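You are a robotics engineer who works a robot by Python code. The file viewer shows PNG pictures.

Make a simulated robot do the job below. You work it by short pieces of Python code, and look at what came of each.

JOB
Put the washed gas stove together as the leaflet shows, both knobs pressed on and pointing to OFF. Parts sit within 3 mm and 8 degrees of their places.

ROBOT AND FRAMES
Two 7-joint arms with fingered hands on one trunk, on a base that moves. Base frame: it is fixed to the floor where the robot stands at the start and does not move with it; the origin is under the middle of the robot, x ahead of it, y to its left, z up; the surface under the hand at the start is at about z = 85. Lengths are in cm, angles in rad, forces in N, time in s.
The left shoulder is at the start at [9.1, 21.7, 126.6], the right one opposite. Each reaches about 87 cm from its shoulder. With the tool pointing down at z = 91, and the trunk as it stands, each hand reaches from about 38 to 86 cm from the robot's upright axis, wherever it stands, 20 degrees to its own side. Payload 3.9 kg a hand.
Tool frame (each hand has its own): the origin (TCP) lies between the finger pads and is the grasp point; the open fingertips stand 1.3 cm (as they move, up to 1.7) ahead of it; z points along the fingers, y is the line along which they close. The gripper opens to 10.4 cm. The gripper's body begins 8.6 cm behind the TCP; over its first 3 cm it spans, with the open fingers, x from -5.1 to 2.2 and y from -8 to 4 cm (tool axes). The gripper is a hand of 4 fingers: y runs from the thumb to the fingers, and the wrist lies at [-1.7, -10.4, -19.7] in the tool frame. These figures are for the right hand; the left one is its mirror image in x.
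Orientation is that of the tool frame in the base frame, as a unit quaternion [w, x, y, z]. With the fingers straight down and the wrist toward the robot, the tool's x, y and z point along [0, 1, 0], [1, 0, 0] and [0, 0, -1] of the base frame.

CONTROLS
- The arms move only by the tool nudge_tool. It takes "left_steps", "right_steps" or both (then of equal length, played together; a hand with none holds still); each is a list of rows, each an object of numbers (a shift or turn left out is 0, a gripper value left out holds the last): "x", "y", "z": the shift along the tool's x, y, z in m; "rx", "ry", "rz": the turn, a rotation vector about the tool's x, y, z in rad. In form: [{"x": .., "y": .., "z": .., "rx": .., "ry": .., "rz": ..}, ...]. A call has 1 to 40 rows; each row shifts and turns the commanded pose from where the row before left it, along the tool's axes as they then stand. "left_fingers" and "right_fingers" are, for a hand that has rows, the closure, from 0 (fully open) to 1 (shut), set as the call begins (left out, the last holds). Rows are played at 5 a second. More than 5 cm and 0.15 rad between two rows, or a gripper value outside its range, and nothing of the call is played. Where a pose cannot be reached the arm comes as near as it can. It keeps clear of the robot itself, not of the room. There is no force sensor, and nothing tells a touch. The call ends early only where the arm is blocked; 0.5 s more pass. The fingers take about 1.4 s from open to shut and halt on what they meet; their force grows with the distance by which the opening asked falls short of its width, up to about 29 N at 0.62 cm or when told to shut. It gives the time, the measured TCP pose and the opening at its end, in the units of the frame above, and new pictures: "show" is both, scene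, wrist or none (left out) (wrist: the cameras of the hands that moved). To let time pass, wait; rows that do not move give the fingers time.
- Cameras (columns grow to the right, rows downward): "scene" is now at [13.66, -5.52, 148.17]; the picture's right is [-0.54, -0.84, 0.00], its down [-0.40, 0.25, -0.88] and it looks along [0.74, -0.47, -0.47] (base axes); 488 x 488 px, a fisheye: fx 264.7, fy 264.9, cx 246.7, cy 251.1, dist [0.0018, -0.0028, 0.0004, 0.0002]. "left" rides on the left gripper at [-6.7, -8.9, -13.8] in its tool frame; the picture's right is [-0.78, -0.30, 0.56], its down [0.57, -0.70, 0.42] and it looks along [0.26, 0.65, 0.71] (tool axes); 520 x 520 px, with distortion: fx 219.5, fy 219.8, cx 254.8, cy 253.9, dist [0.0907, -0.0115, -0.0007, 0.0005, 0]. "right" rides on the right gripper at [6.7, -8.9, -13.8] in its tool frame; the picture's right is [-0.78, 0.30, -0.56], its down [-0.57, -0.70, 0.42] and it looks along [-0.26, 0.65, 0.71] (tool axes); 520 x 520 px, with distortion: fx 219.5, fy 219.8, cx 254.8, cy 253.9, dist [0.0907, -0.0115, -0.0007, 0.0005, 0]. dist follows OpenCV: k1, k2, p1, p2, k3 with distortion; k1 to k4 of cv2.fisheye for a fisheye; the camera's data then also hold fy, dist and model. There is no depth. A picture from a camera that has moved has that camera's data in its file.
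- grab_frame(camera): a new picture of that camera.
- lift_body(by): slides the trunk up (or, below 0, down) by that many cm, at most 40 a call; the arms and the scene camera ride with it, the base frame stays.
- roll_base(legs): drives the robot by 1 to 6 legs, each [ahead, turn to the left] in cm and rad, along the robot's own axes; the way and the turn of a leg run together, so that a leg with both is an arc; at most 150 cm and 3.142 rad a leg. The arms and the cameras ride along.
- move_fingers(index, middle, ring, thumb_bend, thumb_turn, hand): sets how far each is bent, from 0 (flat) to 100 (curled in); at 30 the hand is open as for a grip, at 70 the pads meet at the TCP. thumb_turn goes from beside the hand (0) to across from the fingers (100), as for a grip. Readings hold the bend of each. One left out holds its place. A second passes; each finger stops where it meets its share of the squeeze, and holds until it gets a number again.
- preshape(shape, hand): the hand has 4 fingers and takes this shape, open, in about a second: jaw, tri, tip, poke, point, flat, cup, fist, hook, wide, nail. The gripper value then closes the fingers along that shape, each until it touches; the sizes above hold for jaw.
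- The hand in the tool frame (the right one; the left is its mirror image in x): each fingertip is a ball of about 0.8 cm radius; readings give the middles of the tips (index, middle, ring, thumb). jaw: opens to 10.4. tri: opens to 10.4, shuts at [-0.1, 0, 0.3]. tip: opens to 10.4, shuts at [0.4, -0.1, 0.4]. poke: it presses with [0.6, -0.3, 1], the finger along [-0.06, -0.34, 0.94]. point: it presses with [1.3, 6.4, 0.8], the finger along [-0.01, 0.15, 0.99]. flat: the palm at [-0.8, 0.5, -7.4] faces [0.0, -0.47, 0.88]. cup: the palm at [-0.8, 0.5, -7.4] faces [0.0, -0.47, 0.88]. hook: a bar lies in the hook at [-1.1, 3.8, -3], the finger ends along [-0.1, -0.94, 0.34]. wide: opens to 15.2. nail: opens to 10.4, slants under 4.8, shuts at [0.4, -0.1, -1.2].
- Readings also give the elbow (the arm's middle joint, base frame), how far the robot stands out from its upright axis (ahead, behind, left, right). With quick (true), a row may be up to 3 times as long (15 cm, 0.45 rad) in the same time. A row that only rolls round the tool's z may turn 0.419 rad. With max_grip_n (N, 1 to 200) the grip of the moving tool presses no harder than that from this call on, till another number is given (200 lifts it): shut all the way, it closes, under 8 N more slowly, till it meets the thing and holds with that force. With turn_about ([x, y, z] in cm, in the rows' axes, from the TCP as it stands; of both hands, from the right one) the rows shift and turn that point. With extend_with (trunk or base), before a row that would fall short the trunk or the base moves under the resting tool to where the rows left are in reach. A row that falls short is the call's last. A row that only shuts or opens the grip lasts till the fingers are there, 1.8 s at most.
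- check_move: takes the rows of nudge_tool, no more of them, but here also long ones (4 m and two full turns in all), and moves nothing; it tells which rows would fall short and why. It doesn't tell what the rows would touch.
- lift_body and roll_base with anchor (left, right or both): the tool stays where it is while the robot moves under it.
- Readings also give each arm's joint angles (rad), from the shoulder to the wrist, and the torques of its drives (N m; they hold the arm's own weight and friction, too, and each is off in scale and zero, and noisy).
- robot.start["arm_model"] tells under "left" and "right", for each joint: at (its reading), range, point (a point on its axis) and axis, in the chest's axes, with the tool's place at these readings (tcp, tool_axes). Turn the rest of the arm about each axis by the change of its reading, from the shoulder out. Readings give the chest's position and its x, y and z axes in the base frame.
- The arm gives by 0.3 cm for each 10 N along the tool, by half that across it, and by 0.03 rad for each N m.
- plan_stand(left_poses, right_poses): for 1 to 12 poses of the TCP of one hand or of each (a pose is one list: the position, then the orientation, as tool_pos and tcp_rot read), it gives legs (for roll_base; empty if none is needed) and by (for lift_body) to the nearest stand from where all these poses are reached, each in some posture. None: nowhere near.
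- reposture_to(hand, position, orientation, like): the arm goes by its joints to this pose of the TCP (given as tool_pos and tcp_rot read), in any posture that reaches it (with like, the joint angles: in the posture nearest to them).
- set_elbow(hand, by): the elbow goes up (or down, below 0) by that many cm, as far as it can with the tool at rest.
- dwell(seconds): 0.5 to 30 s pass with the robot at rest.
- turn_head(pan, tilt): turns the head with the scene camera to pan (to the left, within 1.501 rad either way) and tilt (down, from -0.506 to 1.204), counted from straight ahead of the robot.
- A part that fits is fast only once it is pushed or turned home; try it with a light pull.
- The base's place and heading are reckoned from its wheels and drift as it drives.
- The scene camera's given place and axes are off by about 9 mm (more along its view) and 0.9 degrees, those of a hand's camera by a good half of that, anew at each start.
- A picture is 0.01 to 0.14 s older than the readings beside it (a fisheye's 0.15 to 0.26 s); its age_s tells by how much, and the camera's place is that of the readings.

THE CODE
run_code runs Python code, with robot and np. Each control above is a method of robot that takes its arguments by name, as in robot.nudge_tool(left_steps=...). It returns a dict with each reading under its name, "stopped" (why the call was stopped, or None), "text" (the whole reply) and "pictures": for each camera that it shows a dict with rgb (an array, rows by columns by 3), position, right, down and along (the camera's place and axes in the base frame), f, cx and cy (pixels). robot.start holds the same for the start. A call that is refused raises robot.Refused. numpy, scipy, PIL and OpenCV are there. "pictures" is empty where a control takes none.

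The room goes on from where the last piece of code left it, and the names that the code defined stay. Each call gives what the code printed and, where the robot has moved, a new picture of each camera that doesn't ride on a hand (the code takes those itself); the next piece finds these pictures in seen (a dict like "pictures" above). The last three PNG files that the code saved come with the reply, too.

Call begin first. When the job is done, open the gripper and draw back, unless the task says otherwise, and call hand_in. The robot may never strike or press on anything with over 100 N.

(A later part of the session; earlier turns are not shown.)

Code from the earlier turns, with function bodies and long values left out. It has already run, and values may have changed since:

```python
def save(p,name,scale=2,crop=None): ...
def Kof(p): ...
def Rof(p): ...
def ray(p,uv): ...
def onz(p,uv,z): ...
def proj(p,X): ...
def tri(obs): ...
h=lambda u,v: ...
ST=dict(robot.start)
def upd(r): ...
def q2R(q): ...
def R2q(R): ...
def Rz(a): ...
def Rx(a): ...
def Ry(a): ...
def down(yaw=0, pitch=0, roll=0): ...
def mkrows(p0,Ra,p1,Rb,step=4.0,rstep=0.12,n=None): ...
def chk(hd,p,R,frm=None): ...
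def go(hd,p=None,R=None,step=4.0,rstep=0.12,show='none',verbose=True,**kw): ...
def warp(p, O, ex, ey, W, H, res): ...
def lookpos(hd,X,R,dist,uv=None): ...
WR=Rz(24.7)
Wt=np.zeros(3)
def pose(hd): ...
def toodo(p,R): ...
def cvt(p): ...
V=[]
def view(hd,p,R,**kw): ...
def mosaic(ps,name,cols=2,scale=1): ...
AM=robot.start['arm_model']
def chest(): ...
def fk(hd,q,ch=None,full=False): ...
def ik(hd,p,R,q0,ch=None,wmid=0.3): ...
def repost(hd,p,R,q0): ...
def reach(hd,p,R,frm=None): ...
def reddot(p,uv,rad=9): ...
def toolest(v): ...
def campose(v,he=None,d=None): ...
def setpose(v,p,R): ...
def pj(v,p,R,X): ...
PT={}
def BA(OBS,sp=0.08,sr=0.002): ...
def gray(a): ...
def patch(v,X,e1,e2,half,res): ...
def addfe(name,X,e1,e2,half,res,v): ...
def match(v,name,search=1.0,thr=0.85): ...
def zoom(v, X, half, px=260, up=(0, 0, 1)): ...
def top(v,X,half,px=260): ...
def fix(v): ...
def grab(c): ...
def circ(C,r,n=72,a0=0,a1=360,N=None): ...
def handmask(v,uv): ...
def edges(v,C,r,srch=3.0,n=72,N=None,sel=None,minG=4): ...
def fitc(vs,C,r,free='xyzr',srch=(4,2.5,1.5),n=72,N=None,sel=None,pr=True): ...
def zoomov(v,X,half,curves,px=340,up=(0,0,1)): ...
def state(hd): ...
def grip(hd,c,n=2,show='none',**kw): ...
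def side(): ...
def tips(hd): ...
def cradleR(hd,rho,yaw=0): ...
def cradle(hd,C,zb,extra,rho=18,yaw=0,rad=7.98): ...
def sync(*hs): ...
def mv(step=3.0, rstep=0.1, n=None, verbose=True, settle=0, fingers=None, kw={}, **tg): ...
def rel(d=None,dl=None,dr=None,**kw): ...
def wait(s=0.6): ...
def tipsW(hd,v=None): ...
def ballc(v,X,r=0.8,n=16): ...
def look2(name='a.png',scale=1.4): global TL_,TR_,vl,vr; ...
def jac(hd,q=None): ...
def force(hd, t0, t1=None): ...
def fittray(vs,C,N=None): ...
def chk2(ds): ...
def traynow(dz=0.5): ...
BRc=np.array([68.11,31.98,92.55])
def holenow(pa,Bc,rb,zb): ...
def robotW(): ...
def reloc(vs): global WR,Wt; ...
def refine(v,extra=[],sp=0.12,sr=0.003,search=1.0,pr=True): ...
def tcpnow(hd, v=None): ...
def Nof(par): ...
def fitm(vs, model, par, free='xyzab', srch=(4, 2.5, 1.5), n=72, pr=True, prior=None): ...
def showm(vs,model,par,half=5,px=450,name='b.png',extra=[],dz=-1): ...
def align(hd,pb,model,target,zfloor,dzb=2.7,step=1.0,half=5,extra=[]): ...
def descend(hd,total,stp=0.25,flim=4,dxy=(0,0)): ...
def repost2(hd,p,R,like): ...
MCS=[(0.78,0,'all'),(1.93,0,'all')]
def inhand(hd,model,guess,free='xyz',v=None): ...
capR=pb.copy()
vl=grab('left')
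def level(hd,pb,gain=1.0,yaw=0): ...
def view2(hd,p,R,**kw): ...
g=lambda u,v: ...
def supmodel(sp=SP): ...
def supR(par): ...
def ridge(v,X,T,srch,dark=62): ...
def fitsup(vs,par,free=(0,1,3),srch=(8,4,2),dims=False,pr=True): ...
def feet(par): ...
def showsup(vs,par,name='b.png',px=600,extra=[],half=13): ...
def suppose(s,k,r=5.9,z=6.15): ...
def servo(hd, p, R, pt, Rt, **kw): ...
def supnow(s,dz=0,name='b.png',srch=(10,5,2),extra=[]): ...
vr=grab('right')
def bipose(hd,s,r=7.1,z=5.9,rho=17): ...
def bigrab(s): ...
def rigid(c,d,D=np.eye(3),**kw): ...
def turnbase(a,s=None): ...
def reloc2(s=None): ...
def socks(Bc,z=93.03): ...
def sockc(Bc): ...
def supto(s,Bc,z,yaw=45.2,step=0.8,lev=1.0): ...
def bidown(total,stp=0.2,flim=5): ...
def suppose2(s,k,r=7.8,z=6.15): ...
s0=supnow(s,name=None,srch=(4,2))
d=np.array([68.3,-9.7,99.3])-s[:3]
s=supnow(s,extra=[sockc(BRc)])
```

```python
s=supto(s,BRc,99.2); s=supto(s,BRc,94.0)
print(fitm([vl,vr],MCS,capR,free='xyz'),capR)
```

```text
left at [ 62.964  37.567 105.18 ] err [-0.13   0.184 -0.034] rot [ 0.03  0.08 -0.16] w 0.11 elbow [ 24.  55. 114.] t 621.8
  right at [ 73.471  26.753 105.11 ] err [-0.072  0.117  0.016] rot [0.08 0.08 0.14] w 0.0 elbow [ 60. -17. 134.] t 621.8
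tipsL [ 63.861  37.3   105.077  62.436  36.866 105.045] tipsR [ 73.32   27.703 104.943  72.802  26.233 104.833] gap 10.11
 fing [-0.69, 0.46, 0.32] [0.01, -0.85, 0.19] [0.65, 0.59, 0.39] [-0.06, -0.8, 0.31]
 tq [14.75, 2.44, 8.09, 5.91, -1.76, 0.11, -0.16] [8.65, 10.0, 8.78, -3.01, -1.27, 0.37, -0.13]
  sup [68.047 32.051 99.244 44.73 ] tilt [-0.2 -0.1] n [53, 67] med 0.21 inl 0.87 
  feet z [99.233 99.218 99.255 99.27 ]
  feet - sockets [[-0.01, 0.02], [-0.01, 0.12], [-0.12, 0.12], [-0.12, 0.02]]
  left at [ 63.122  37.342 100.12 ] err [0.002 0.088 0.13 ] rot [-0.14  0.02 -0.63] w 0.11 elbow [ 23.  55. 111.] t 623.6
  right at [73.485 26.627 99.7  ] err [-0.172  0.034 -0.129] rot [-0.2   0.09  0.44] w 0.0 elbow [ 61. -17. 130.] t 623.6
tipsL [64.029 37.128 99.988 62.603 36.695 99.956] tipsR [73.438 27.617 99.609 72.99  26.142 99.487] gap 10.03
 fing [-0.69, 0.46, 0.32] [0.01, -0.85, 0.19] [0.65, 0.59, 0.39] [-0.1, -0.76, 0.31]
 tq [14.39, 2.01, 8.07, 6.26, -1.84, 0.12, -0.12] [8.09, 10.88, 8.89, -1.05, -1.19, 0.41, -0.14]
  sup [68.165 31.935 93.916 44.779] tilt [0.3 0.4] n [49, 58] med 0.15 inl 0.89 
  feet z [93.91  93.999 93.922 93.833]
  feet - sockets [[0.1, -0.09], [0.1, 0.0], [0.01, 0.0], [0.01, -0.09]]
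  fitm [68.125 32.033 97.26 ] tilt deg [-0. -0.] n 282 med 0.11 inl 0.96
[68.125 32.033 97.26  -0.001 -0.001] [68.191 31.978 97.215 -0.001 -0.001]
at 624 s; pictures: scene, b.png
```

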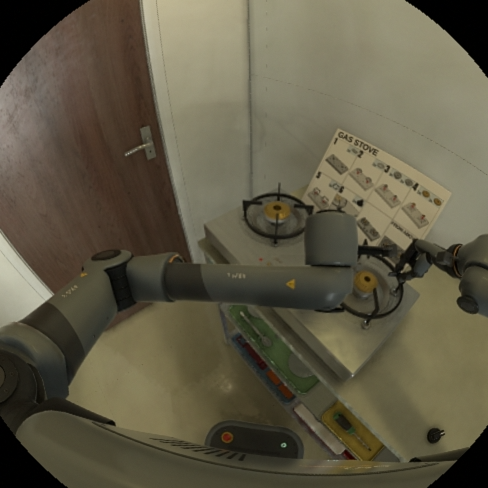

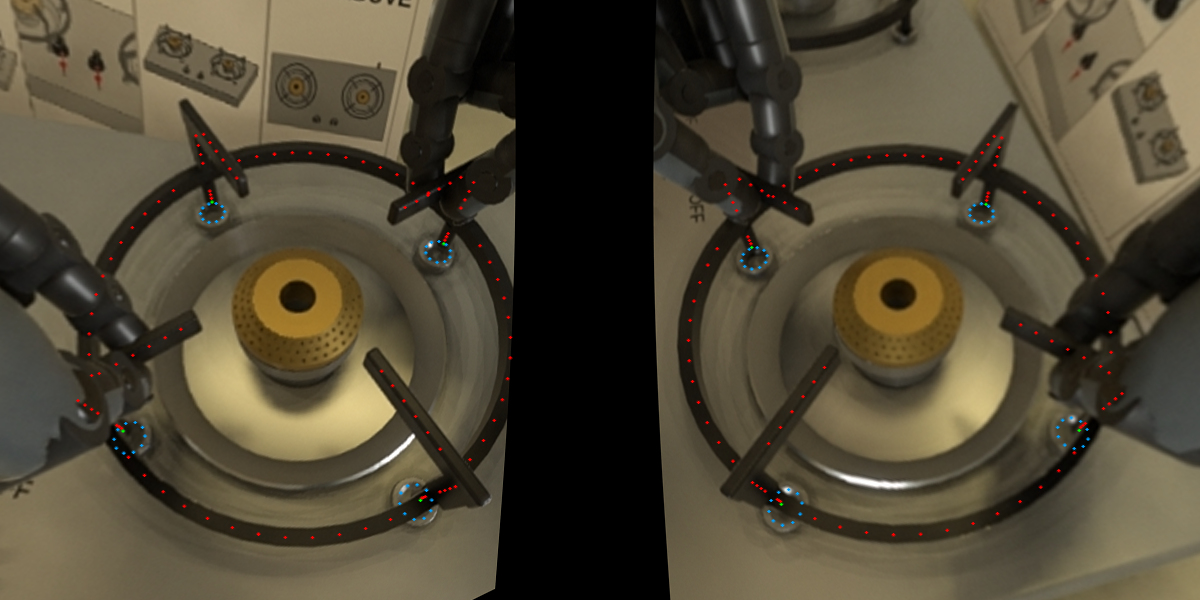

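```python
Bt=np.array(BRc[:2])+np.array([-0.04,0.04])
s=supto(s,Bt,93.25,step=0.3,lev=0.7)
bidown(1.0)
s=supnow(s,np.array([0,0,-0.65]),extra=[sockc(BRc)],srch=(5,3,2));print((feet(s)-socks(BRc)).round(2))
```

```text
left at [62.882 37.288 99.39 ] err [-0.075 -0.039  0.112] rot [ 0.04  0.22 -0.63] w 0.11 elbow [ 23.  55. 111.] t 624.9
  right at [73.575 26.888 99.18 ] err [ 0.001  0.145 -0.031] rot [0.52 0.12 0.44] w 0.0 elbow [ 61. -17. 130.] t 624.9
Traceback (most recent call last):
  File "code108", line 2, in <module>
    s=supto(s,Bt,93.25,step=0.3,lev=0.7)
  File "code96", line 7, in supto
    s=supnow(s,extra=[sockc(Bc)],srch=(5,3,2));print('  feet - sockets',(feet(s)-socks(Bc))[:,:2].round(2).tolist());return s
                      ~~~~~^^^^
  File "code96", line 3, in sockc
    def sockc(Bc): return np.concatenate([circ(x,0.7,10) for x in socks(Bc)])
                                                                  ~~~~~^^^^
  File "code96", line 2, in socks
    def socks(Bc,z=93.03): return np.array([Bc*[1,1,0]+Rz(45.2+90*k)@[9.25,0,0]+[0,0,z] for k in range(4)])
                                            ~~^~~~~~~~
ValueError: operands could not be broadcast together with shapes (2,) (3,)
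at 625 s; pictures: scene
```

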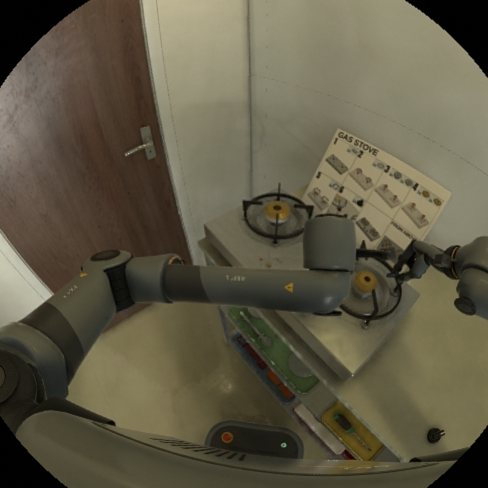

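```python
s[:3]=[68.07,32.02,93.25];s[3]=45.2
s=supnow(s,extra=[sockc(BRc)],srch=(5,3,2));e=(feet(s)-socks(BRc));print(e.round(2))
if np.abs(e[:,:2]).max()<0.25:
    bidown(1.0)
    s=supnow(s,np.array([0,0,-0.65]),extra=[sockc(BRc)],srch=(5,3,2));print((feet(s)-socks(BRc)).round(2))
```

```text
tipsL [63.827 37.151 99.262 62.404 36.707 99.229] tipsR [73.468 27.871 99.01  73.036 26.392 98.875] gap 9.80
 fing [-0.69, 0.46, 0.32] [0.01, -0.85, 0.19] [0.65, 0.59, 0.39] [-0.1, -0.76, 0.31]
 tq [14.59, 1.54, 8.54, 6.03, -1.71, 0.12, -0.16] [8.6, 11.3, 9.03, -1.03, -1.2, 0.43, -0.15]
  sup [68.101 32.092 93.324 46.161] tilt [0.5 0.1] n [45, 60] med 0.16 inl 0.87 
  feet z [93.372 93.387 93.277 93.261]
[[-0.12  0.22  0.34]
 [-0.12  0.    0.36]
 [ 0.1   0.    0.25]
 [ 0.1   0.22  0.23]]
  down 0.20 [-1.  -0.3 -0.1] [ 1.6  2.6 -3.1]
  down 0.40 [ 0.6 -0.5 -0.4] [ 0.3  2.7 -2.6]
  down 0.60 [ 0.1 -1.2 -0.2] [-0.5  2.4 -1.4]
  down 0.80 [ 0.9 -1.3 -1.2] [-0.9  3.7 -4.6]
tipsL [63.939 37.146 98.412 62.337 36.694 98.512] tipsR [73.307 27.842 98.258 72.873 26.364 98.124] gap 9.82
 fing [-0.7, 0.56, 0.42] [0.09, -0.88, 0.13] [0.65, 0.59, 0.39] [-0.1, -0.76, 0.31]
 tq [14.21, 0.89, 7.53, 6.4, -1.58, 0.41, -0.16] [7.71, 9.51, 8.04, -0.16, -0.86, 0.58, -0.19]
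  sup [68.049 32.058 92.588 45.624] tilt [0.1 0.1] n [53, 55] med 0.28 inl 0.79 
  feet z [92.581 92.608 92.596 92.569]
[[-0.11  0.13 -0.45]
 [-0.11  0.03 -0.42]
 [-0.01  0.03 -0.43]
 [-0.01  0.13 -0.46]]
at 627 s; pictures: scene, b.png
```

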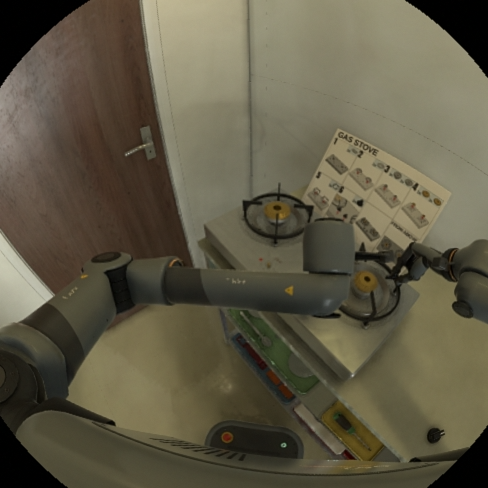

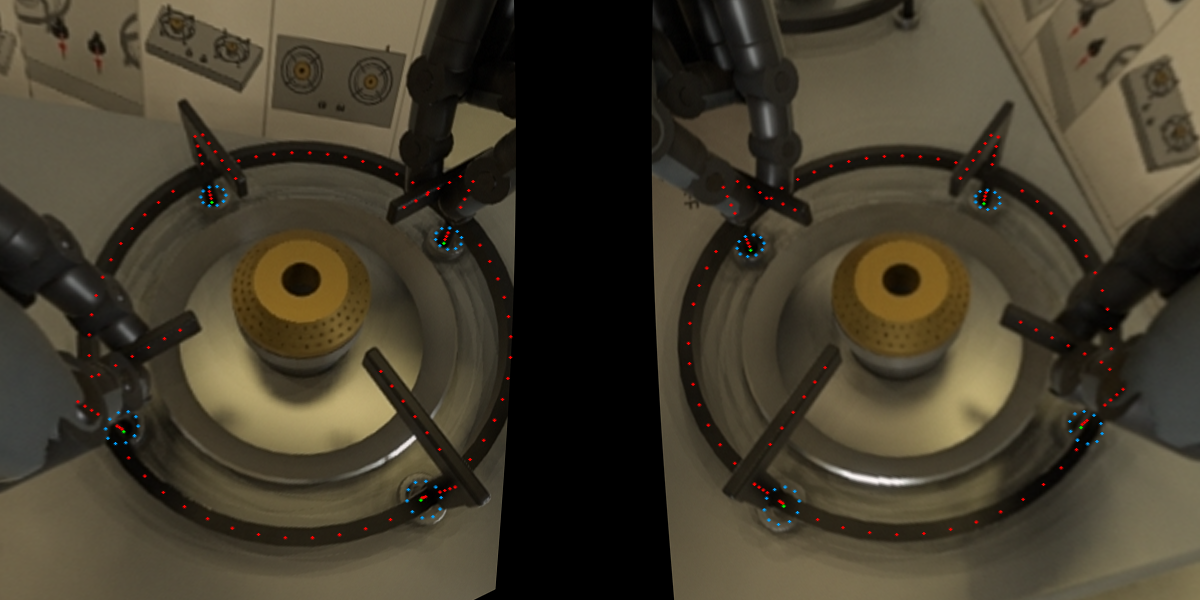

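```python
mv(left=(None,None),right=(None,None),n=4,fingers=dict(left=0.65,right=0.65))
rel([0,0,4],step=0.7,settle=2)
s=supnow(s,extra=[sockc(BRc)],srch=(5,3,2));print((feet(s)-socks(BRc)).round(2)); supR=s.copy()
```

```text
left at [62.969 37.459 98.66 ] err [0.012 0.132 0.182] rot [-0.01  0.02 -0.46] w 3.68 elbow [ 23.  55. 111.] t 629.3
  right at [73.682 26.893 98.2  ] err [ 0.109  0.15  -0.211] rot [ 0.2  -0.3   0.41] w 3.85 elbow [ 62. -17. 129.] t 629.3
  left at [ 62.871  37.337 102.66 ] err [-0.087  0.011  0.182] rot [-0.01  0.02 -0.46] w 3.68 elbow [ 23.  55. 112.] t 631.0
  right at [ 73.477  26.909 102.49 ] err [-0.096  0.166  0.079] rot [ 0.18 -0.41  0.4 ] w 3.85 elbow [ 61. -17. 132.] t 631.0
tipsL [ 65.322  38.491 102.422  61.12   35.344 102.323] tipsR [ 74.479  29.306 102.277  71.521  24.996 102.292] gap 9.77
 fing [-0.87, 2.51, 0.36] [-0.01, -2.67, 0.35] [0.89, 2.47, 0.46] [-0.04, -2.67, 0.24]
 tq [14.08, 0.96, 7.48, 5.85, -1.4, 0.37, -0.06] [8.12, 9.19, 8.35, -1.26, -0.79, 0.52, -0.01]
  sup [68.035 32.067 92.601 45.543] tilt [-0.1  0.3] n [70, 65] med 0.22 inl 0.86 
  feet z [92.558 92.63  92.644 92.573]
[[-0.11  0.13 -0.47]
 [-0.11  0.05 -0.4 ]
 [-0.04  0.05 -0.39]
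 [-0.04  0.13 -0.46]]
at 631 s; pictures: scene, b.png
```

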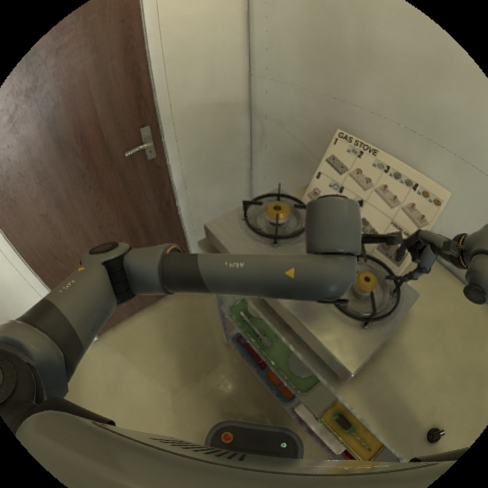

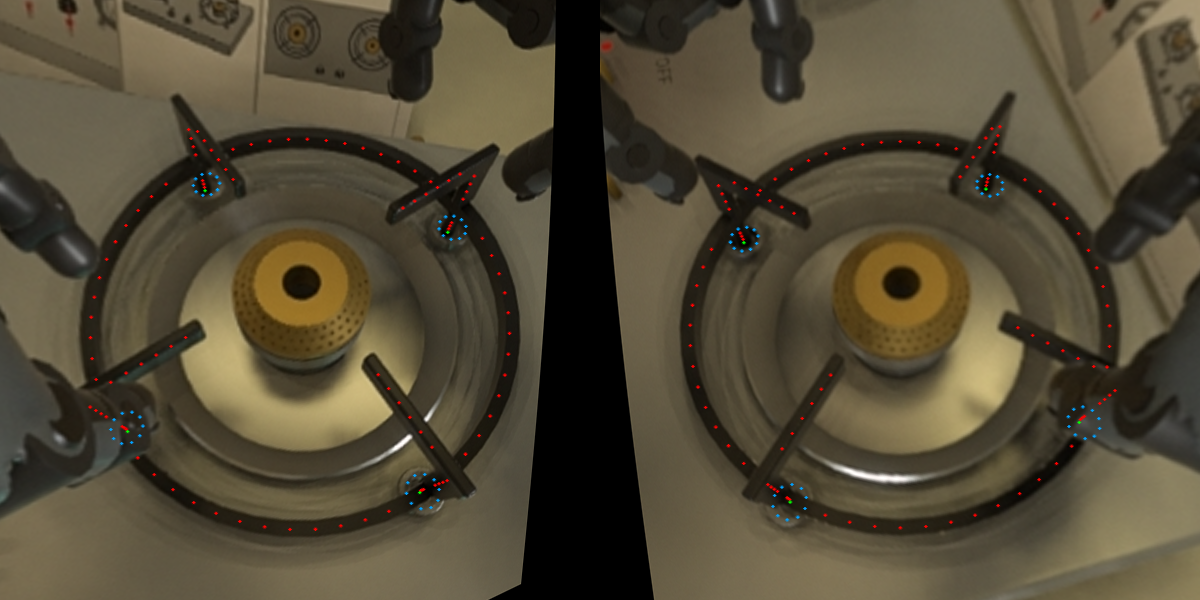

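```python
if chk2([[0,0,3],[-12,14,0]]):
    rel([0,0,3],settle=0); rel([-12,14,0],settle=2)
    look2('a.png'); refine(vl); refine(vr)
    ims=[zoom(v,np.array([55.2,y,93.3]),2.0,400) for v in (vl,vr) for y in (51.6,43.2)]
    print(type(ims[0]))
```

```text
every row is in reach
  left at [ 62.83   37.451 105.57 ] err [-0.127  0.124  0.092] rot [-0.01  0.02 -0.46] w 3.68 elbow [ 24.  55. 113.] t 631.8
  right at [ 73.716  26.722 105.32 ] err [ 0.143 -0.022 -0.091] rot [ 0.07 -0.39  0.42] w 3.85 elbow [ 60. -18. 134.] t 631.8
  left at [ 51.004  51.587 105.45 ] err [ 0.047  0.26  -0.028] rot [-0.01  0.02 -0.46] w 3.68 elbow [  7.  60. 114.] t 634.1
  right at [ 61.421  40.996 105.27 ] err [-0.152  0.252 -0.141] rot [ 0.07 -0.39  0.42] w 3.85 elbow [ 67.  -5. 119.] t 634.1
tipsL [ 53.401  52.7   105.315  49.197  49.555 105.218] tipsR [ 62.425  43.45  105.074  59.467  39.139 105.096] gap 9.83
 fing [-0.87, 2.51, 0.36] [-0.01, -2.67, 0.35] [0.89, 2.47, 0.46] [-0.04, -2.67, 0.24]
 tq [12.71, 3.97, 6.87, 4.99, -1.43, 0.49, 0.03] [10.56, 5.85, 8.69, 1.66, -1.2, 0.41, 0.01]
  refine left 17 med 0.08 max 0.21 [ 0.007 -0.045 -0.031  0.045  0.021  0.006]
  refine right 16 med 0.09 max 0.18 [ 0.004 -0.024  0.037  0.022  0.03  -0.003]
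<class 'numpy.ndarray'>
at 634 s; pictures: scene, a.png
```

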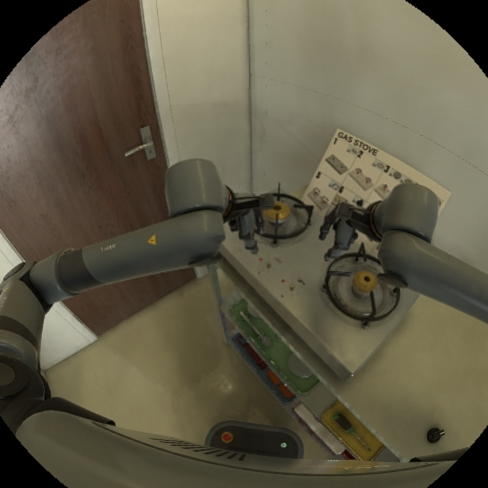

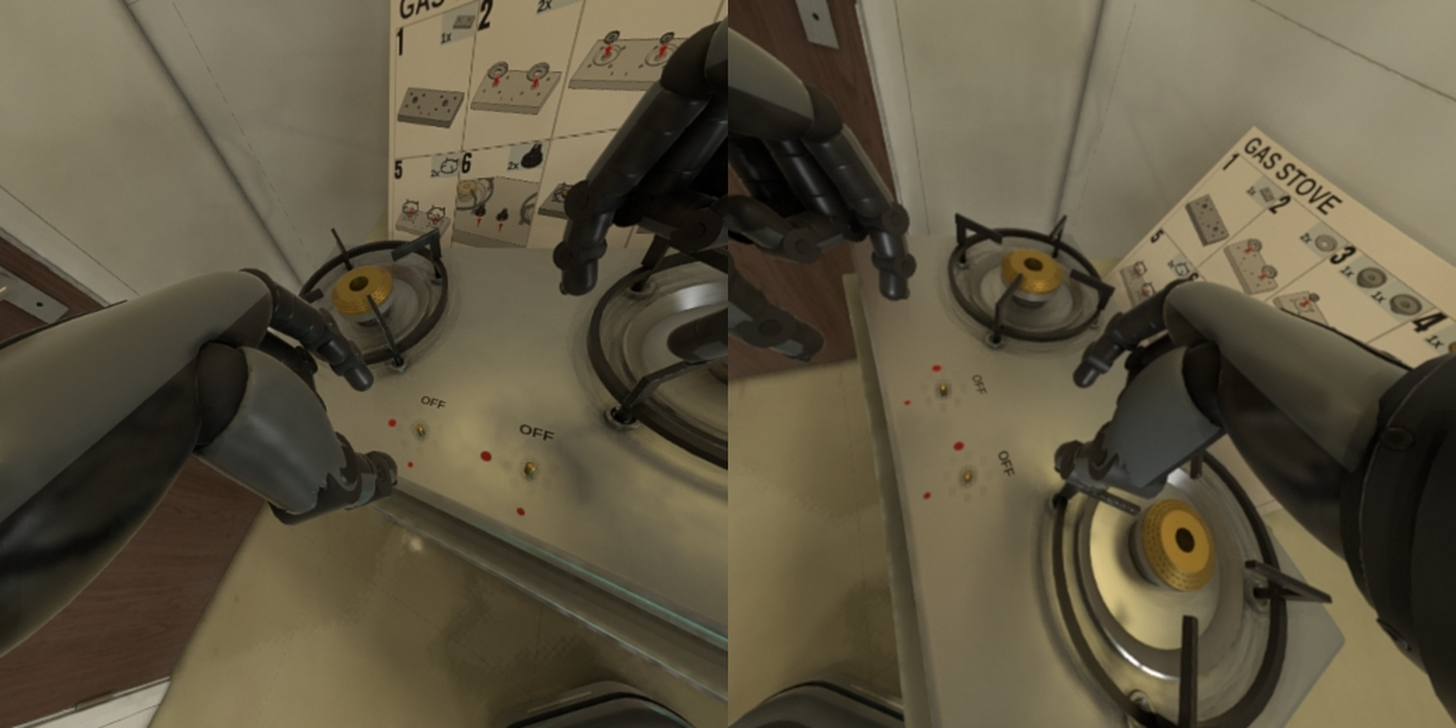

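```python
VS1=[vl,vr]
print(vl['position'],vr['position'])
cv=[np.array([[55.2,y,92.55] for y in (51.6,43.2)]),np.array([[55.2,y,93.55] for y in (51.6,43.2)]),np.array([[55.2,y,94.55] for y in (51.6,43.2)])]
mosaic([zoomov(v,np.array([55.2,y,93.3]),2.0,cv,450) for v in (vl,vr) for y in (51.6,43.2)],'b.png')
print({k:PT[k].round(1) for k in PT})
```

```text
[ 47.121  44.273 120.2  ] [ 53.33   35.911 121.257]
{'LBL': array([74.5, 69.6, 92.9]), 'LBR': array([74.5, 56.5, 93. ]), 'LFL': array([61.5, 69.6, 92.7]), 'LFR': array([61.4, 56.4, 93. ]), 'Lb': array([55.2, 54.6, 92.6]), 'Ls': array([52.3, 51.6, 92.6]), 'RBL': array([74.6, 38.6, 93. ]), 'RBR': array([74.6, 25.5, 92.9]), 'RFL': array([61.5, 38.5, 93.1]), 'RFR': array([61.6, 25.4, 92.9]), 'Rb': array([55.2, 46.2, 92.5]), 'Rs': array([52.3, 43.2, 92.5]), 'lf0': array([ 99.8,  66.1, 110.1]), 'lf1': array([ 99.7,  59.8, 110.1]), 'lf2': array([ 95. ,  64.3, 101.9]), 'lf3': array([ 98.2,  58.9, 107.6]), 'lf4': array([ 95.6,  56. , 103.1]), 'lf5': array([ 95.1,  51.8, 102.3]), 'lf6': array([ 98.1,  48.8, 107.5]), 'lf7': array([ 98.1,  42.7, 107.6]), 'lf8': array([ 95.3,  45.8, 102.7]), 'lf9': array([ 94.8,  42. , 102. ]), 'lf10': array([ 95.2,  36.7, 102.8]), 'lf11': array([ 94.7,  32.3, 102.1]), 'lf12': array([ 98. ,  38.5, 107.6]), 'lf13': array([ 98.1,  32.3, 107.7]), 'lf14': array([91.6, 36.5, 96.6]), 'lf15': array([91.6, 31.7, 96.6]), 'lf16': array([88.5, 36.8, 91.1]), 'lf17': array([88.4, 32. , 91.2]), 'lf18': array([89.3, 46.5, 92.6]), 'lf19': array([88.9, 42.4, 91.6]), 'lf20': array([91.5, 51. , 96.2]), 'lf21': array([91.6, 57.9, 96.2]), 'lf22': array([88.7, 55.5, 91.4]), 'lf23': array([88.3, 52.8, 90.7]), 'lf24': array([89. , 66.2, 91.5]), 'lf25': array([88.7, 62.3, 91.1]), 'lf26': array([91.8, 68.1, 96.2]), 'lf27':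 array([91.6, 60.9, 96.2]), 'offL': array([58.5, 51.6, 92.5]), 'offR': array([58.5, 43.2, 92.5])}
at 634 s; pictures: b.png
```

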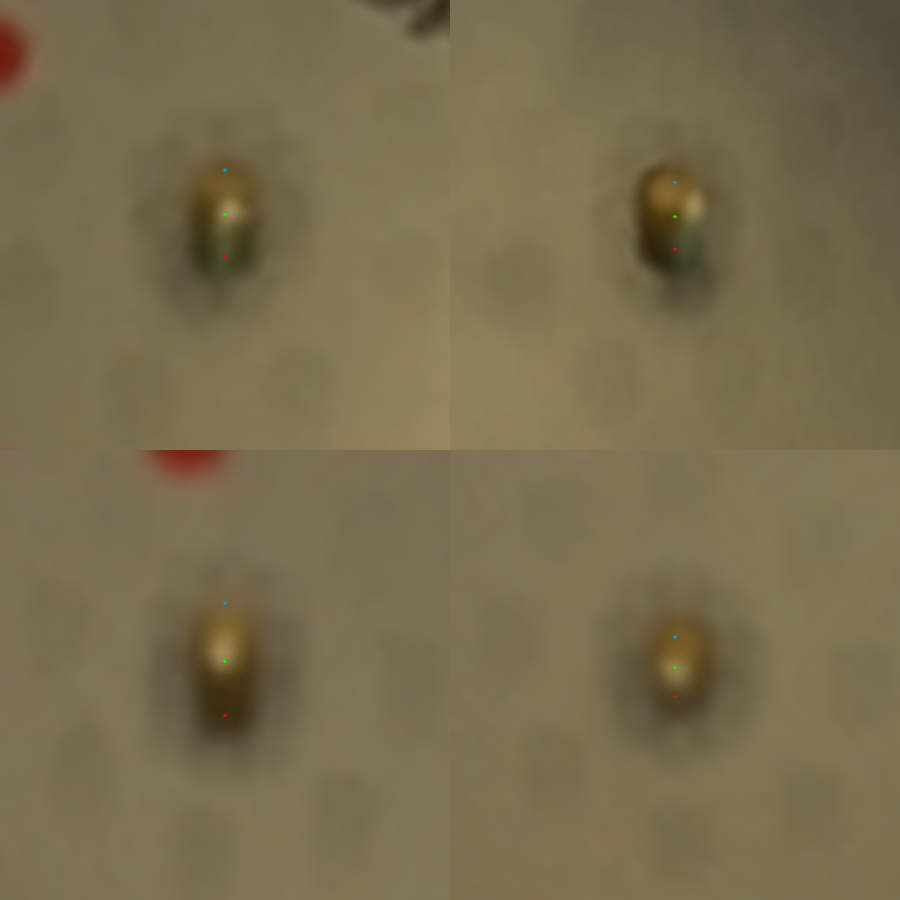

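```python
rel([0,0,2],settle=0)
turnbase(-0.77); reloc2()
print(pose('left')[0],pose('right')[0])
print(chk2([[-8,-20,0],[0,0,-10]]))
```

```text
left at [ 50.837  51.544 107.5  ] err [-0.12   0.217  0.022] rot [-0.01  0.02 -0.46] w 3.68 elbow [  8.  61. 115.] t 634.7
  right at [ 61.254  41.073 107.44 ] err [-0.319  0.33   0.029] rot [ 0.2  -0.3   0.41] w 3.85 elbow [ 67.  -6. 120.] t 634.7
None [18.053 11.765] -0.6827242579159376
tipsL [ 71.942  16.437 107.307  66.736  17.119 107.206] tipsR [ 71.953   3.39  107.208  66.826   2.364 107.23 ] gap 13.90
 fing [-0.87, 2.51, 0.36] [-0.01, -2.67, 0.35] [0.89, 2.47, 0.46] [-0.04, -2.67, 0.24]
 tq [12.25, 4.92, 6.99, 4.48, -1.34, 0.59, 0.04] [11.24, 5.83, 8.57, 1.11, -1.22, 0.37, 0.01]
  refine left 3 med 0.03 max 0.04 [-0.265  0.124  0.054 -0.068  0.045  0.423]
  refine right 5 med 0.18 max 0.35 [ 0.095 -0.044 -0.163  0.418  0.073  0.681]
reloc [-0.085  0.04  -0.054] 0.552127471325557
tipsL [ 71.79   16.583 107.307  66.578  17.215 107.206] tipsR [ 71.926   3.537 107.208  66.81    2.461 107.23 ] gap 13.90
 fing [-0.87, 2.51, 0.36] [-0.01, -2.67, 0.35] [0.89, 2.47, 0.46] [-0.04, -2.67, 0.24]
 tq [12.25, 4.92, 6.99, 4.48, -1.34, 0.59, 0.04] [11.24, 5.83, 8.57, 1.11, -1.22, 0.37, 0.01]
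  refine left 3 med 0.03 max 0.04 [-0.011  0.005 -0.011 -0.008  0.021  0.02 ]
  refine right 5 med 0.22 max 0.44 [-0.019  0.01   0.003  0.135  0.03   0.027]
(array([17.948, 11.392]), np.float64(-0.1305967865903775))
[ 69.152  17.392 107.4  ] [ 69.49    2.445 107.42 ]
every row is in reach
True
at 638 s; pictures: scene, a.png
```

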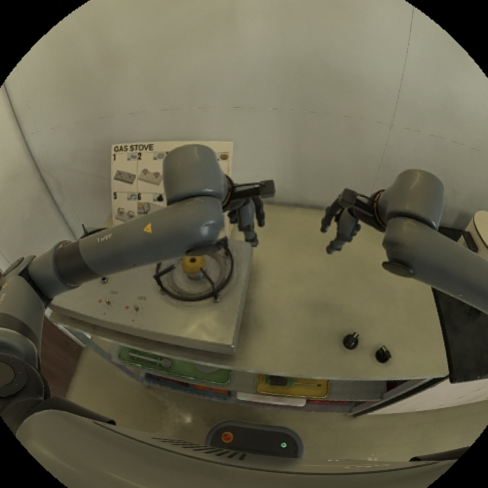

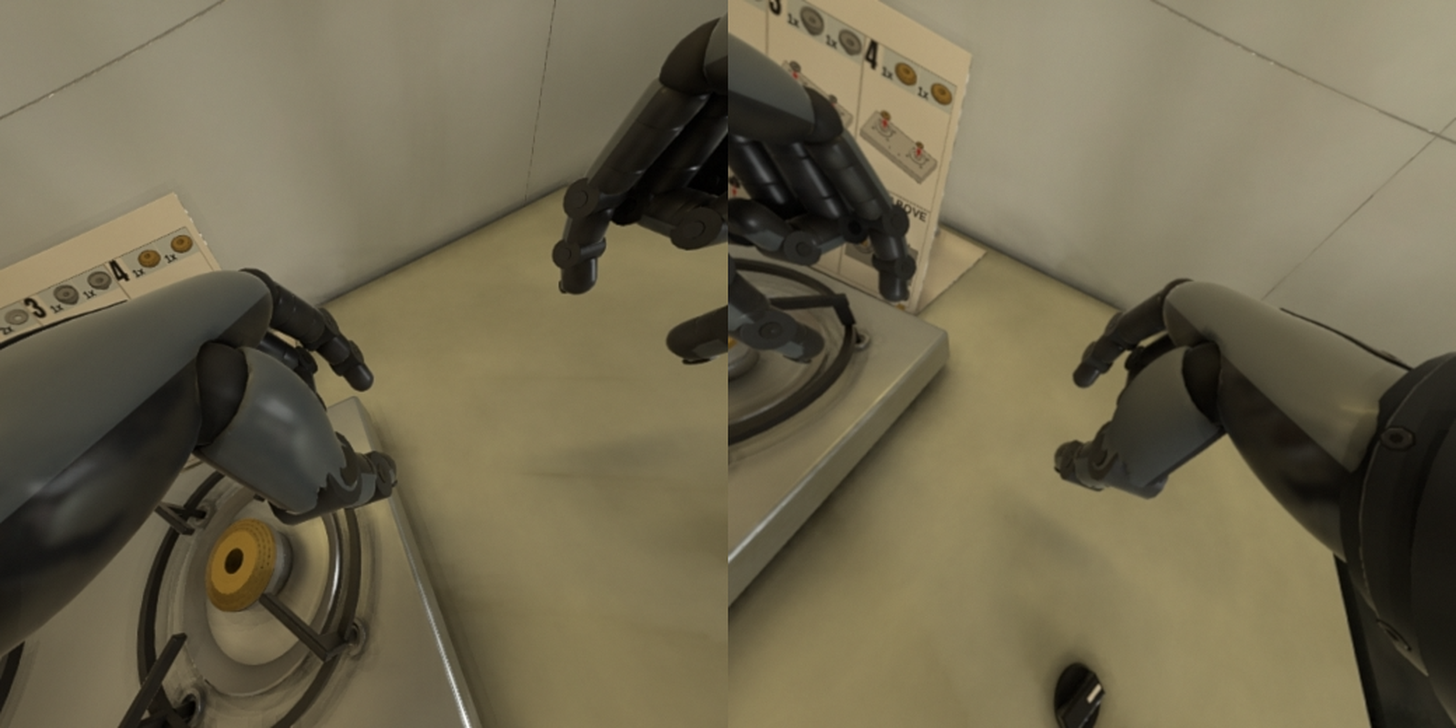

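```python
mv(left=([59,-2.5,102],None),right=([59,-20.5,102],None),settle=2)
look2(None);VK1=[vl,vr]
el=(WR@np.array(ST['left_elbow'])+Wt)
if el[2]>110:
    mv(left=([58,-2.5,94],None),right=([58,-20.5,94],None),step=2,settle=2)
look2('a.png');VK2=[vl,vr]
K=[np.array([57.6,-7.6,86]),np.array([54.8,-15.6,86])]
mosaic([zoomov(v,k,3.2,[],450) for k in K for v in VK2],'b.png')
```

```text
left at [ 59.151  -2.57  102.02 ] err [ 0.151 -0.07   0.02 ] rot [0. 0. 0.] w 3.68 elbow [ 51.  37. 110.] t 640.7
  right at [ 59.096 -20.217 102.04 ] err [0.096 0.283 0.04 ] rot [-0.04  0.2  -0.23] w 3.87 elbow [ 23. -22.  98.] t 640.7
tipsL [ 61.718  -3.401 101.816  56.506  -2.771 101.718] tipsR [ 61.453 -19.201 101.871  56.333 -20.259 101.907] gap 16.64
 fing [-0.87, 2.51, 0.36] [-0.01, -2.67, 0.35] [0.89, 2.47, 0.46] [-0.04, -2.67, 0.24]
 tq [11.73, 0.03, 7.37, 6.95, -1.48, 0.4, -0.04] [5.09, 5.87, 2.92, 5.19, -0.41, 0.53, 0.07]
  left at [57.996 -2.603 94.07 ] err [-0.004 -0.103  0.07 ] rot [0. 0. 0.] w 3.68 elbow [ 49.  38. 108.] t 642.2
  right at [ 58.124 -20.407  93.88 ] err [ 0.124  0.093 -0.12 ] rot [ 0.06  0.14 -0.24] w 3.87 elbow [ 18. -19.  97.] t 642.2
tipsL [60.606 -3.388 93.851 55.395 -2.754 93.748] tipsR [ 60.547 -19.359  93.653  55.427 -20.412  93.683] gap 16.81
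 fing [-0.87, 2.51, 0.36] [-0.01, -2.67, 0.35] [0.89, 2.47, 0.46] [-0.04, -2.67, 0.24]
 tq [10.88, -1.36, 5.94, 6.9, -1.49, 0.2, 0.04] [3.49, 4.2, 2.96, 6.86, -0.36, 0.51, 0.06]
at 642 s; pictures: scene, a.png, b.png
```

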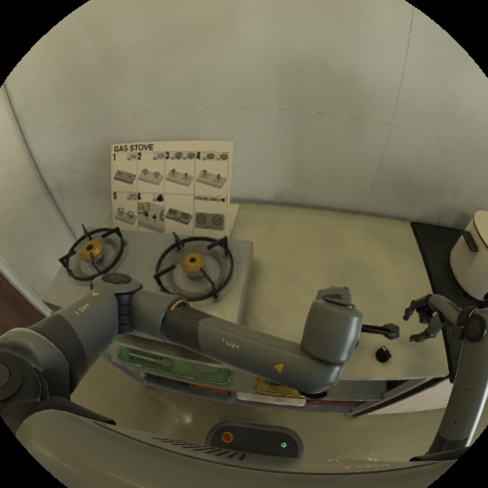

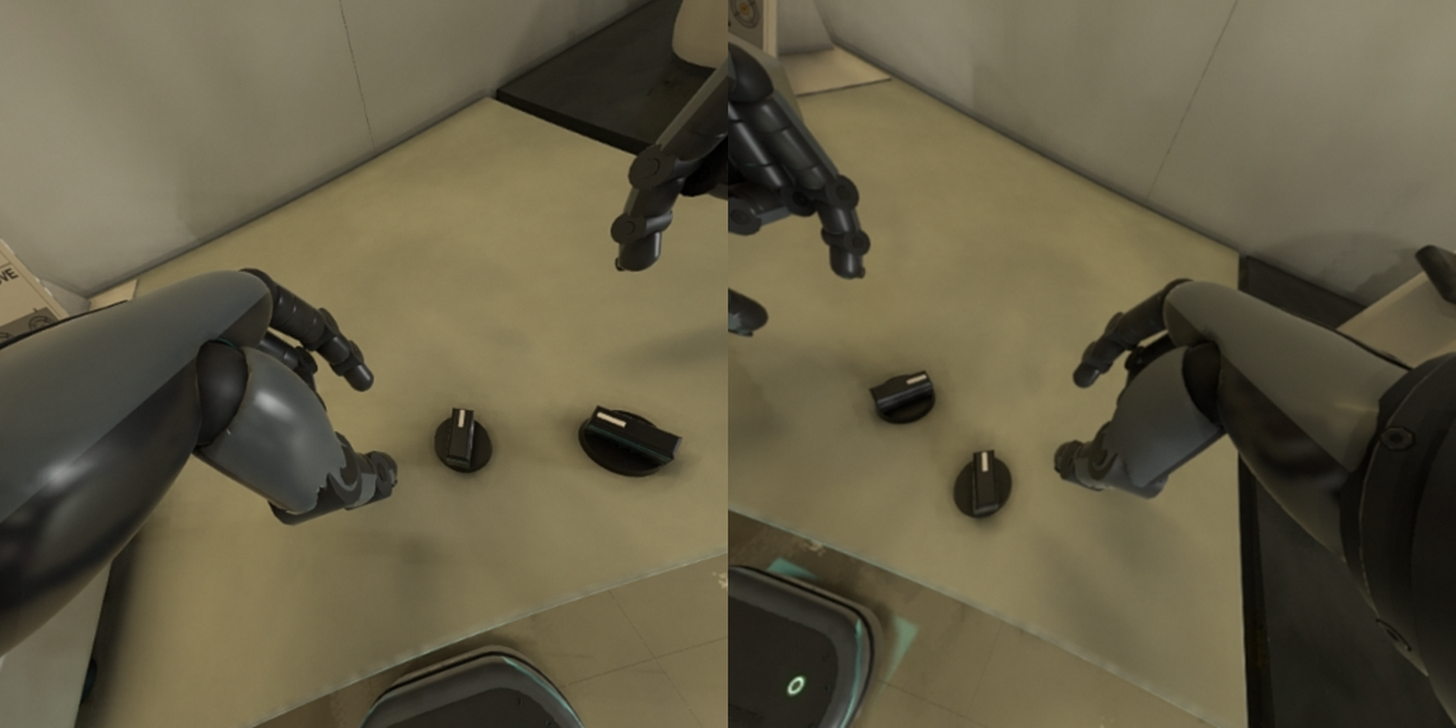

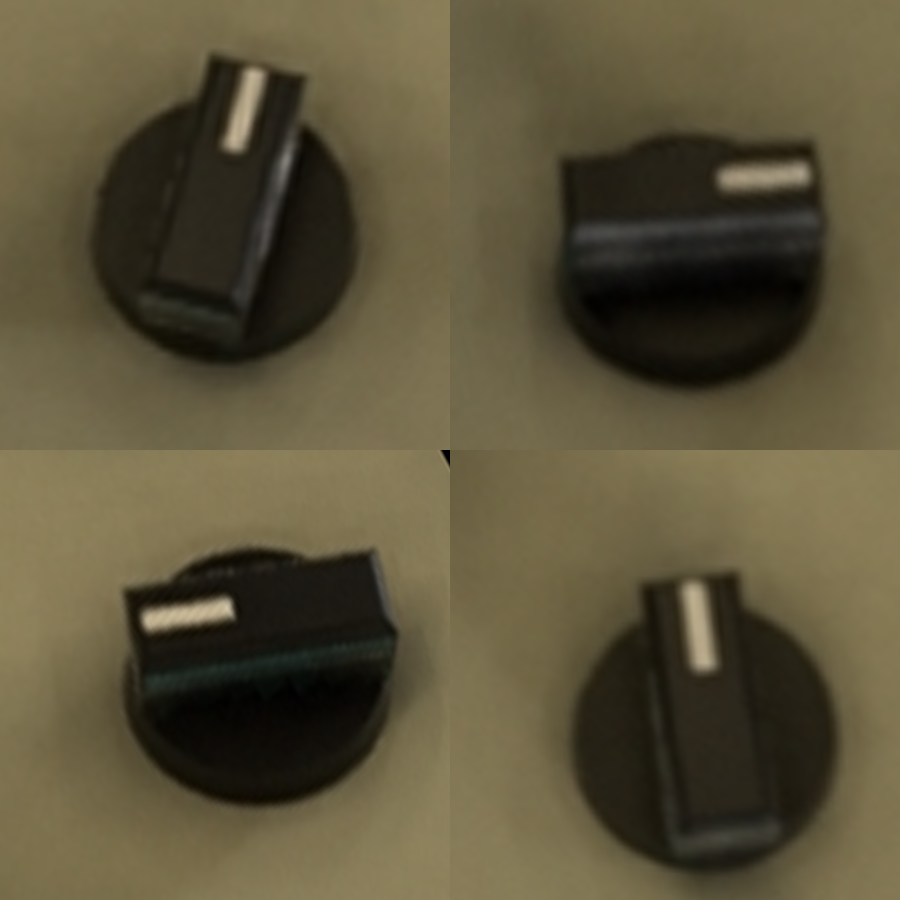

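```python
def unz(v,X,half,px,ab,up=(0,0,1)):
    X=np.array(X,float);d=X-v['position'];D=np.linalg.norm(d);d/=D;u=np.array(up,float)
    if abs(d@u)>0.97: u=np.array([1.,0,0])
    e1=np.cross(d,u);e1/=np.linalg.norm(e1);e2=np.cross(d,e1);res=px/(2*half)
    return proj(v,X+e1*((ab[0]+.5)/res-half)+e2*((ab[1]+.5)/res-half))
def T2(k,a,b): return tri([(VK2[0],unz(VK2[0],K[k],3.2,450,a)),(VK2[1],unz(VK2[1],K[k],3.2,450,b))])
print('k1 mark tip',T2(0,(255,68),(809-450,174)));print('k1 mark in',T2(0,(233,152),(719-450,180)))
print('k1 corners',T2(0,(210,54),(812-450,142)),T2(0,(305,74),(820-450,215)),T2(0,(155,285),(562-450,157)),T2(0,(240,303),(572-450,228)))
print('k2 mark tip',T2(1,(142,619-450),(693-450,581-450)));print('k2 mark in',T2(1,(234,608-450),(705-450,672-450)))
print(VK2[0]['position'],VK2[1]['position'])
def gam(im,g=0.5): return (255*(im/255.)**g).astype('u1')
mosaic([gam(zoomov(v,k,2.8,[],450),0.55) for k in K for v in VK2],'b.png')
mosaic([gam(zoomov(v,k,2.8,[],300),0.55) for k in K for v in VK1+V[11:15]],'a.png',cols=6)
```

```text
k1 mark tip (array([59.235, -8.618, 87.068]), [0.07, 0.07])
k1 mark in (array([58.167, -7.924, 87.084]), [0.04, 0.04])
k1 corners (array([59.747, -8.125, 86.8  ]), [0.08, 0.08]) (array([58.895, -9.237, 87.134]), [0.08, 0.08]) (array([56.672, -6.32 , 87.179]), [0.03, 0.03]) (array([56.08 , -7.312, 87.185]), [0.03, 0.03])
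k2 mark tip (array([ 55.888, -15.392,  87.143]), [0.06, 0.06])
k2 mark in (array([ 54.81 , -16.091,  87.067]), [0.07, 0.07])
[ 50.247  -5.127 108.749] [ 48.807 -18.476 109.819]
at 642 s; pictures: b.png, a.png
```

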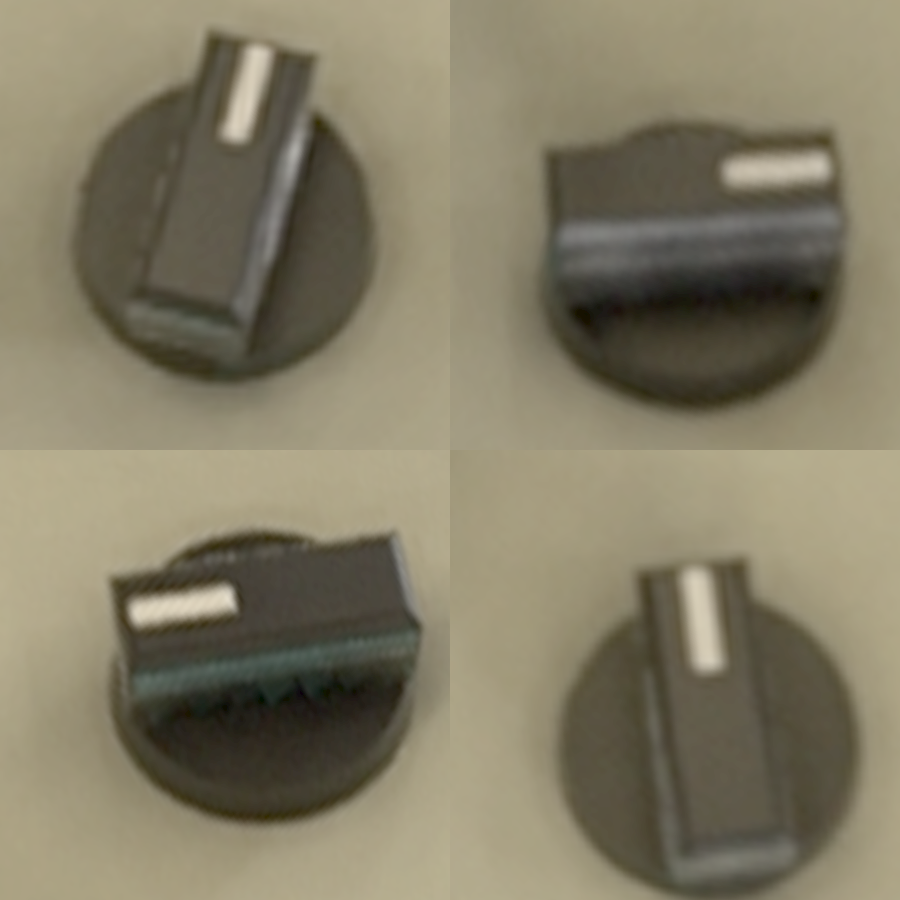

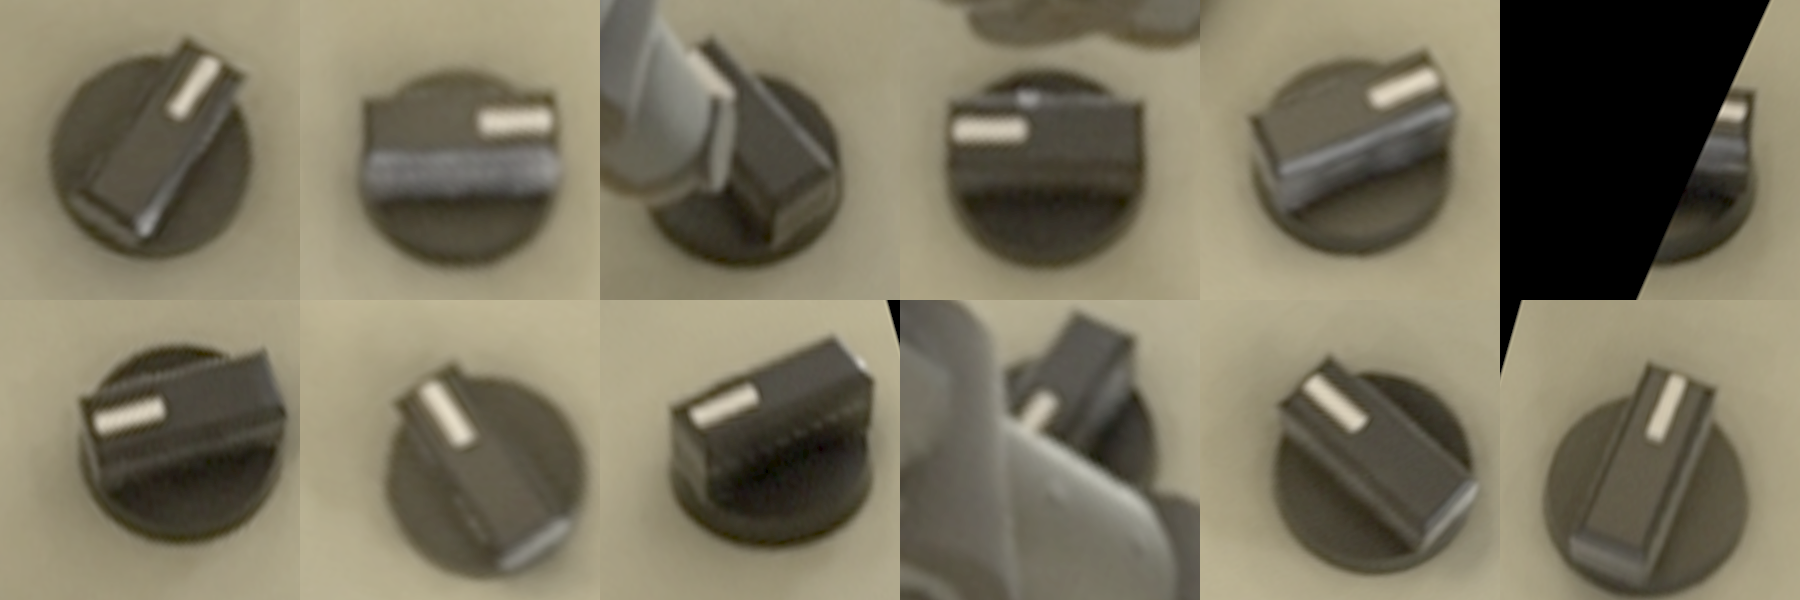

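```python
print(AM['right']['range'],AM['left']['range'])
state('left');state('right')
for k,c in enumerate([(57.8,-7.7),(54.45,-16.3)]):
    print(fitc(VK2+VK1,np.r_[c,85.05],1.85,free='xyzr',sel=lambda v,X,uv:((X-np.r_[c,85.05])@(np.r_[c,85.05]-v['position'])*1.0<-0.3*np.linalg.norm((np.r_[c,85.05]-v['position'])[:2]))))
    print(fitc(VK2+VK1,np.r_[c,85.55],1.85,free='xyzr',sel=lambda v,X,uv:((X-np.r_[c,85.55])@(np.r_[c,85.55]-v['position'])*1.0>0)))
```

```text
[[-1.15192, 2.96706], [-0.40143, 2.56563], [-2.56563, 2.56563], [0.03491, 2.51327], [-2.86234, 2.86234], [-2.00713, 2.00713], [-3.00197, 3.00197]] [[-1.15192, 2.96706], [-0.40143, 2.56563], [-2.56563, 2.56563], [0.03491, 2.51327], [-2.86234, 2.86234], [-2.00713, 2.00713], [-3.00197, 3.00197]]
left [57.996 -2.603 94.07 ] yaw 2.2 z [-0.012 -0.275 -0.961] w 3.68 bend [57.0, 93.0, 95.0, 56.0, 100.0] 
  tips [[-0.87, 2.51, 0.36], [1.12, -0.47, -4.6], [3.0, -0.7, -5.38], [-0.01, -2.67, 0.35]] 
  q [0.86, 0.391, -1.415, 2.096, 0.215, -1.593, 1.906] elbow [ 49.236  38.455 107.82 ] chest z 124.7
right [ 58.124 -20.407  93.88 ] yaw 1.1 z [-0.026  0.309 -0.951] w 3.87 bend [57.0, 93.0, 95.0, 55.0, 100.0] 
  tips [[0.89, 2.47, 0.46], [-1.07, -0.28, -4.62], [-2.98, -0.7, -5.41], [-0.04, -2.67, 0.24]] 
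  q [-0.318, 0.26, 0.283, 2.417, 0.71, -1.522, 0.099] elbow [ 17.746 -18.823  97.41 ] chest z 124.7
  fit [ 50.788 -16.107 104.277   0.435] n 15 med 0.06 inl 1.00
[ 50.788 -16.107 104.277   0.435   0.      0.   ]
  fit [57.809 -7.682 85.254  1.964] n 140 med 0.31 inl 0.72
[57.809 -7.682 85.254  1.964  0.     0.   ]
  fit [ 54.497 -16.258  84.906   2.065] n 107 med 0.27 inl 0.83
[ 54.497 -16.258  84.906   2.065   0.      0.   ]
  fit [ 54.367 -16.256  85.514   1.907] n 106 med 0.27 inl 0.84
[ 54.367 -16.256  85.514   1.907   0.      0.   ]
at 642 s; pictures: none, as the robot has not moved
```

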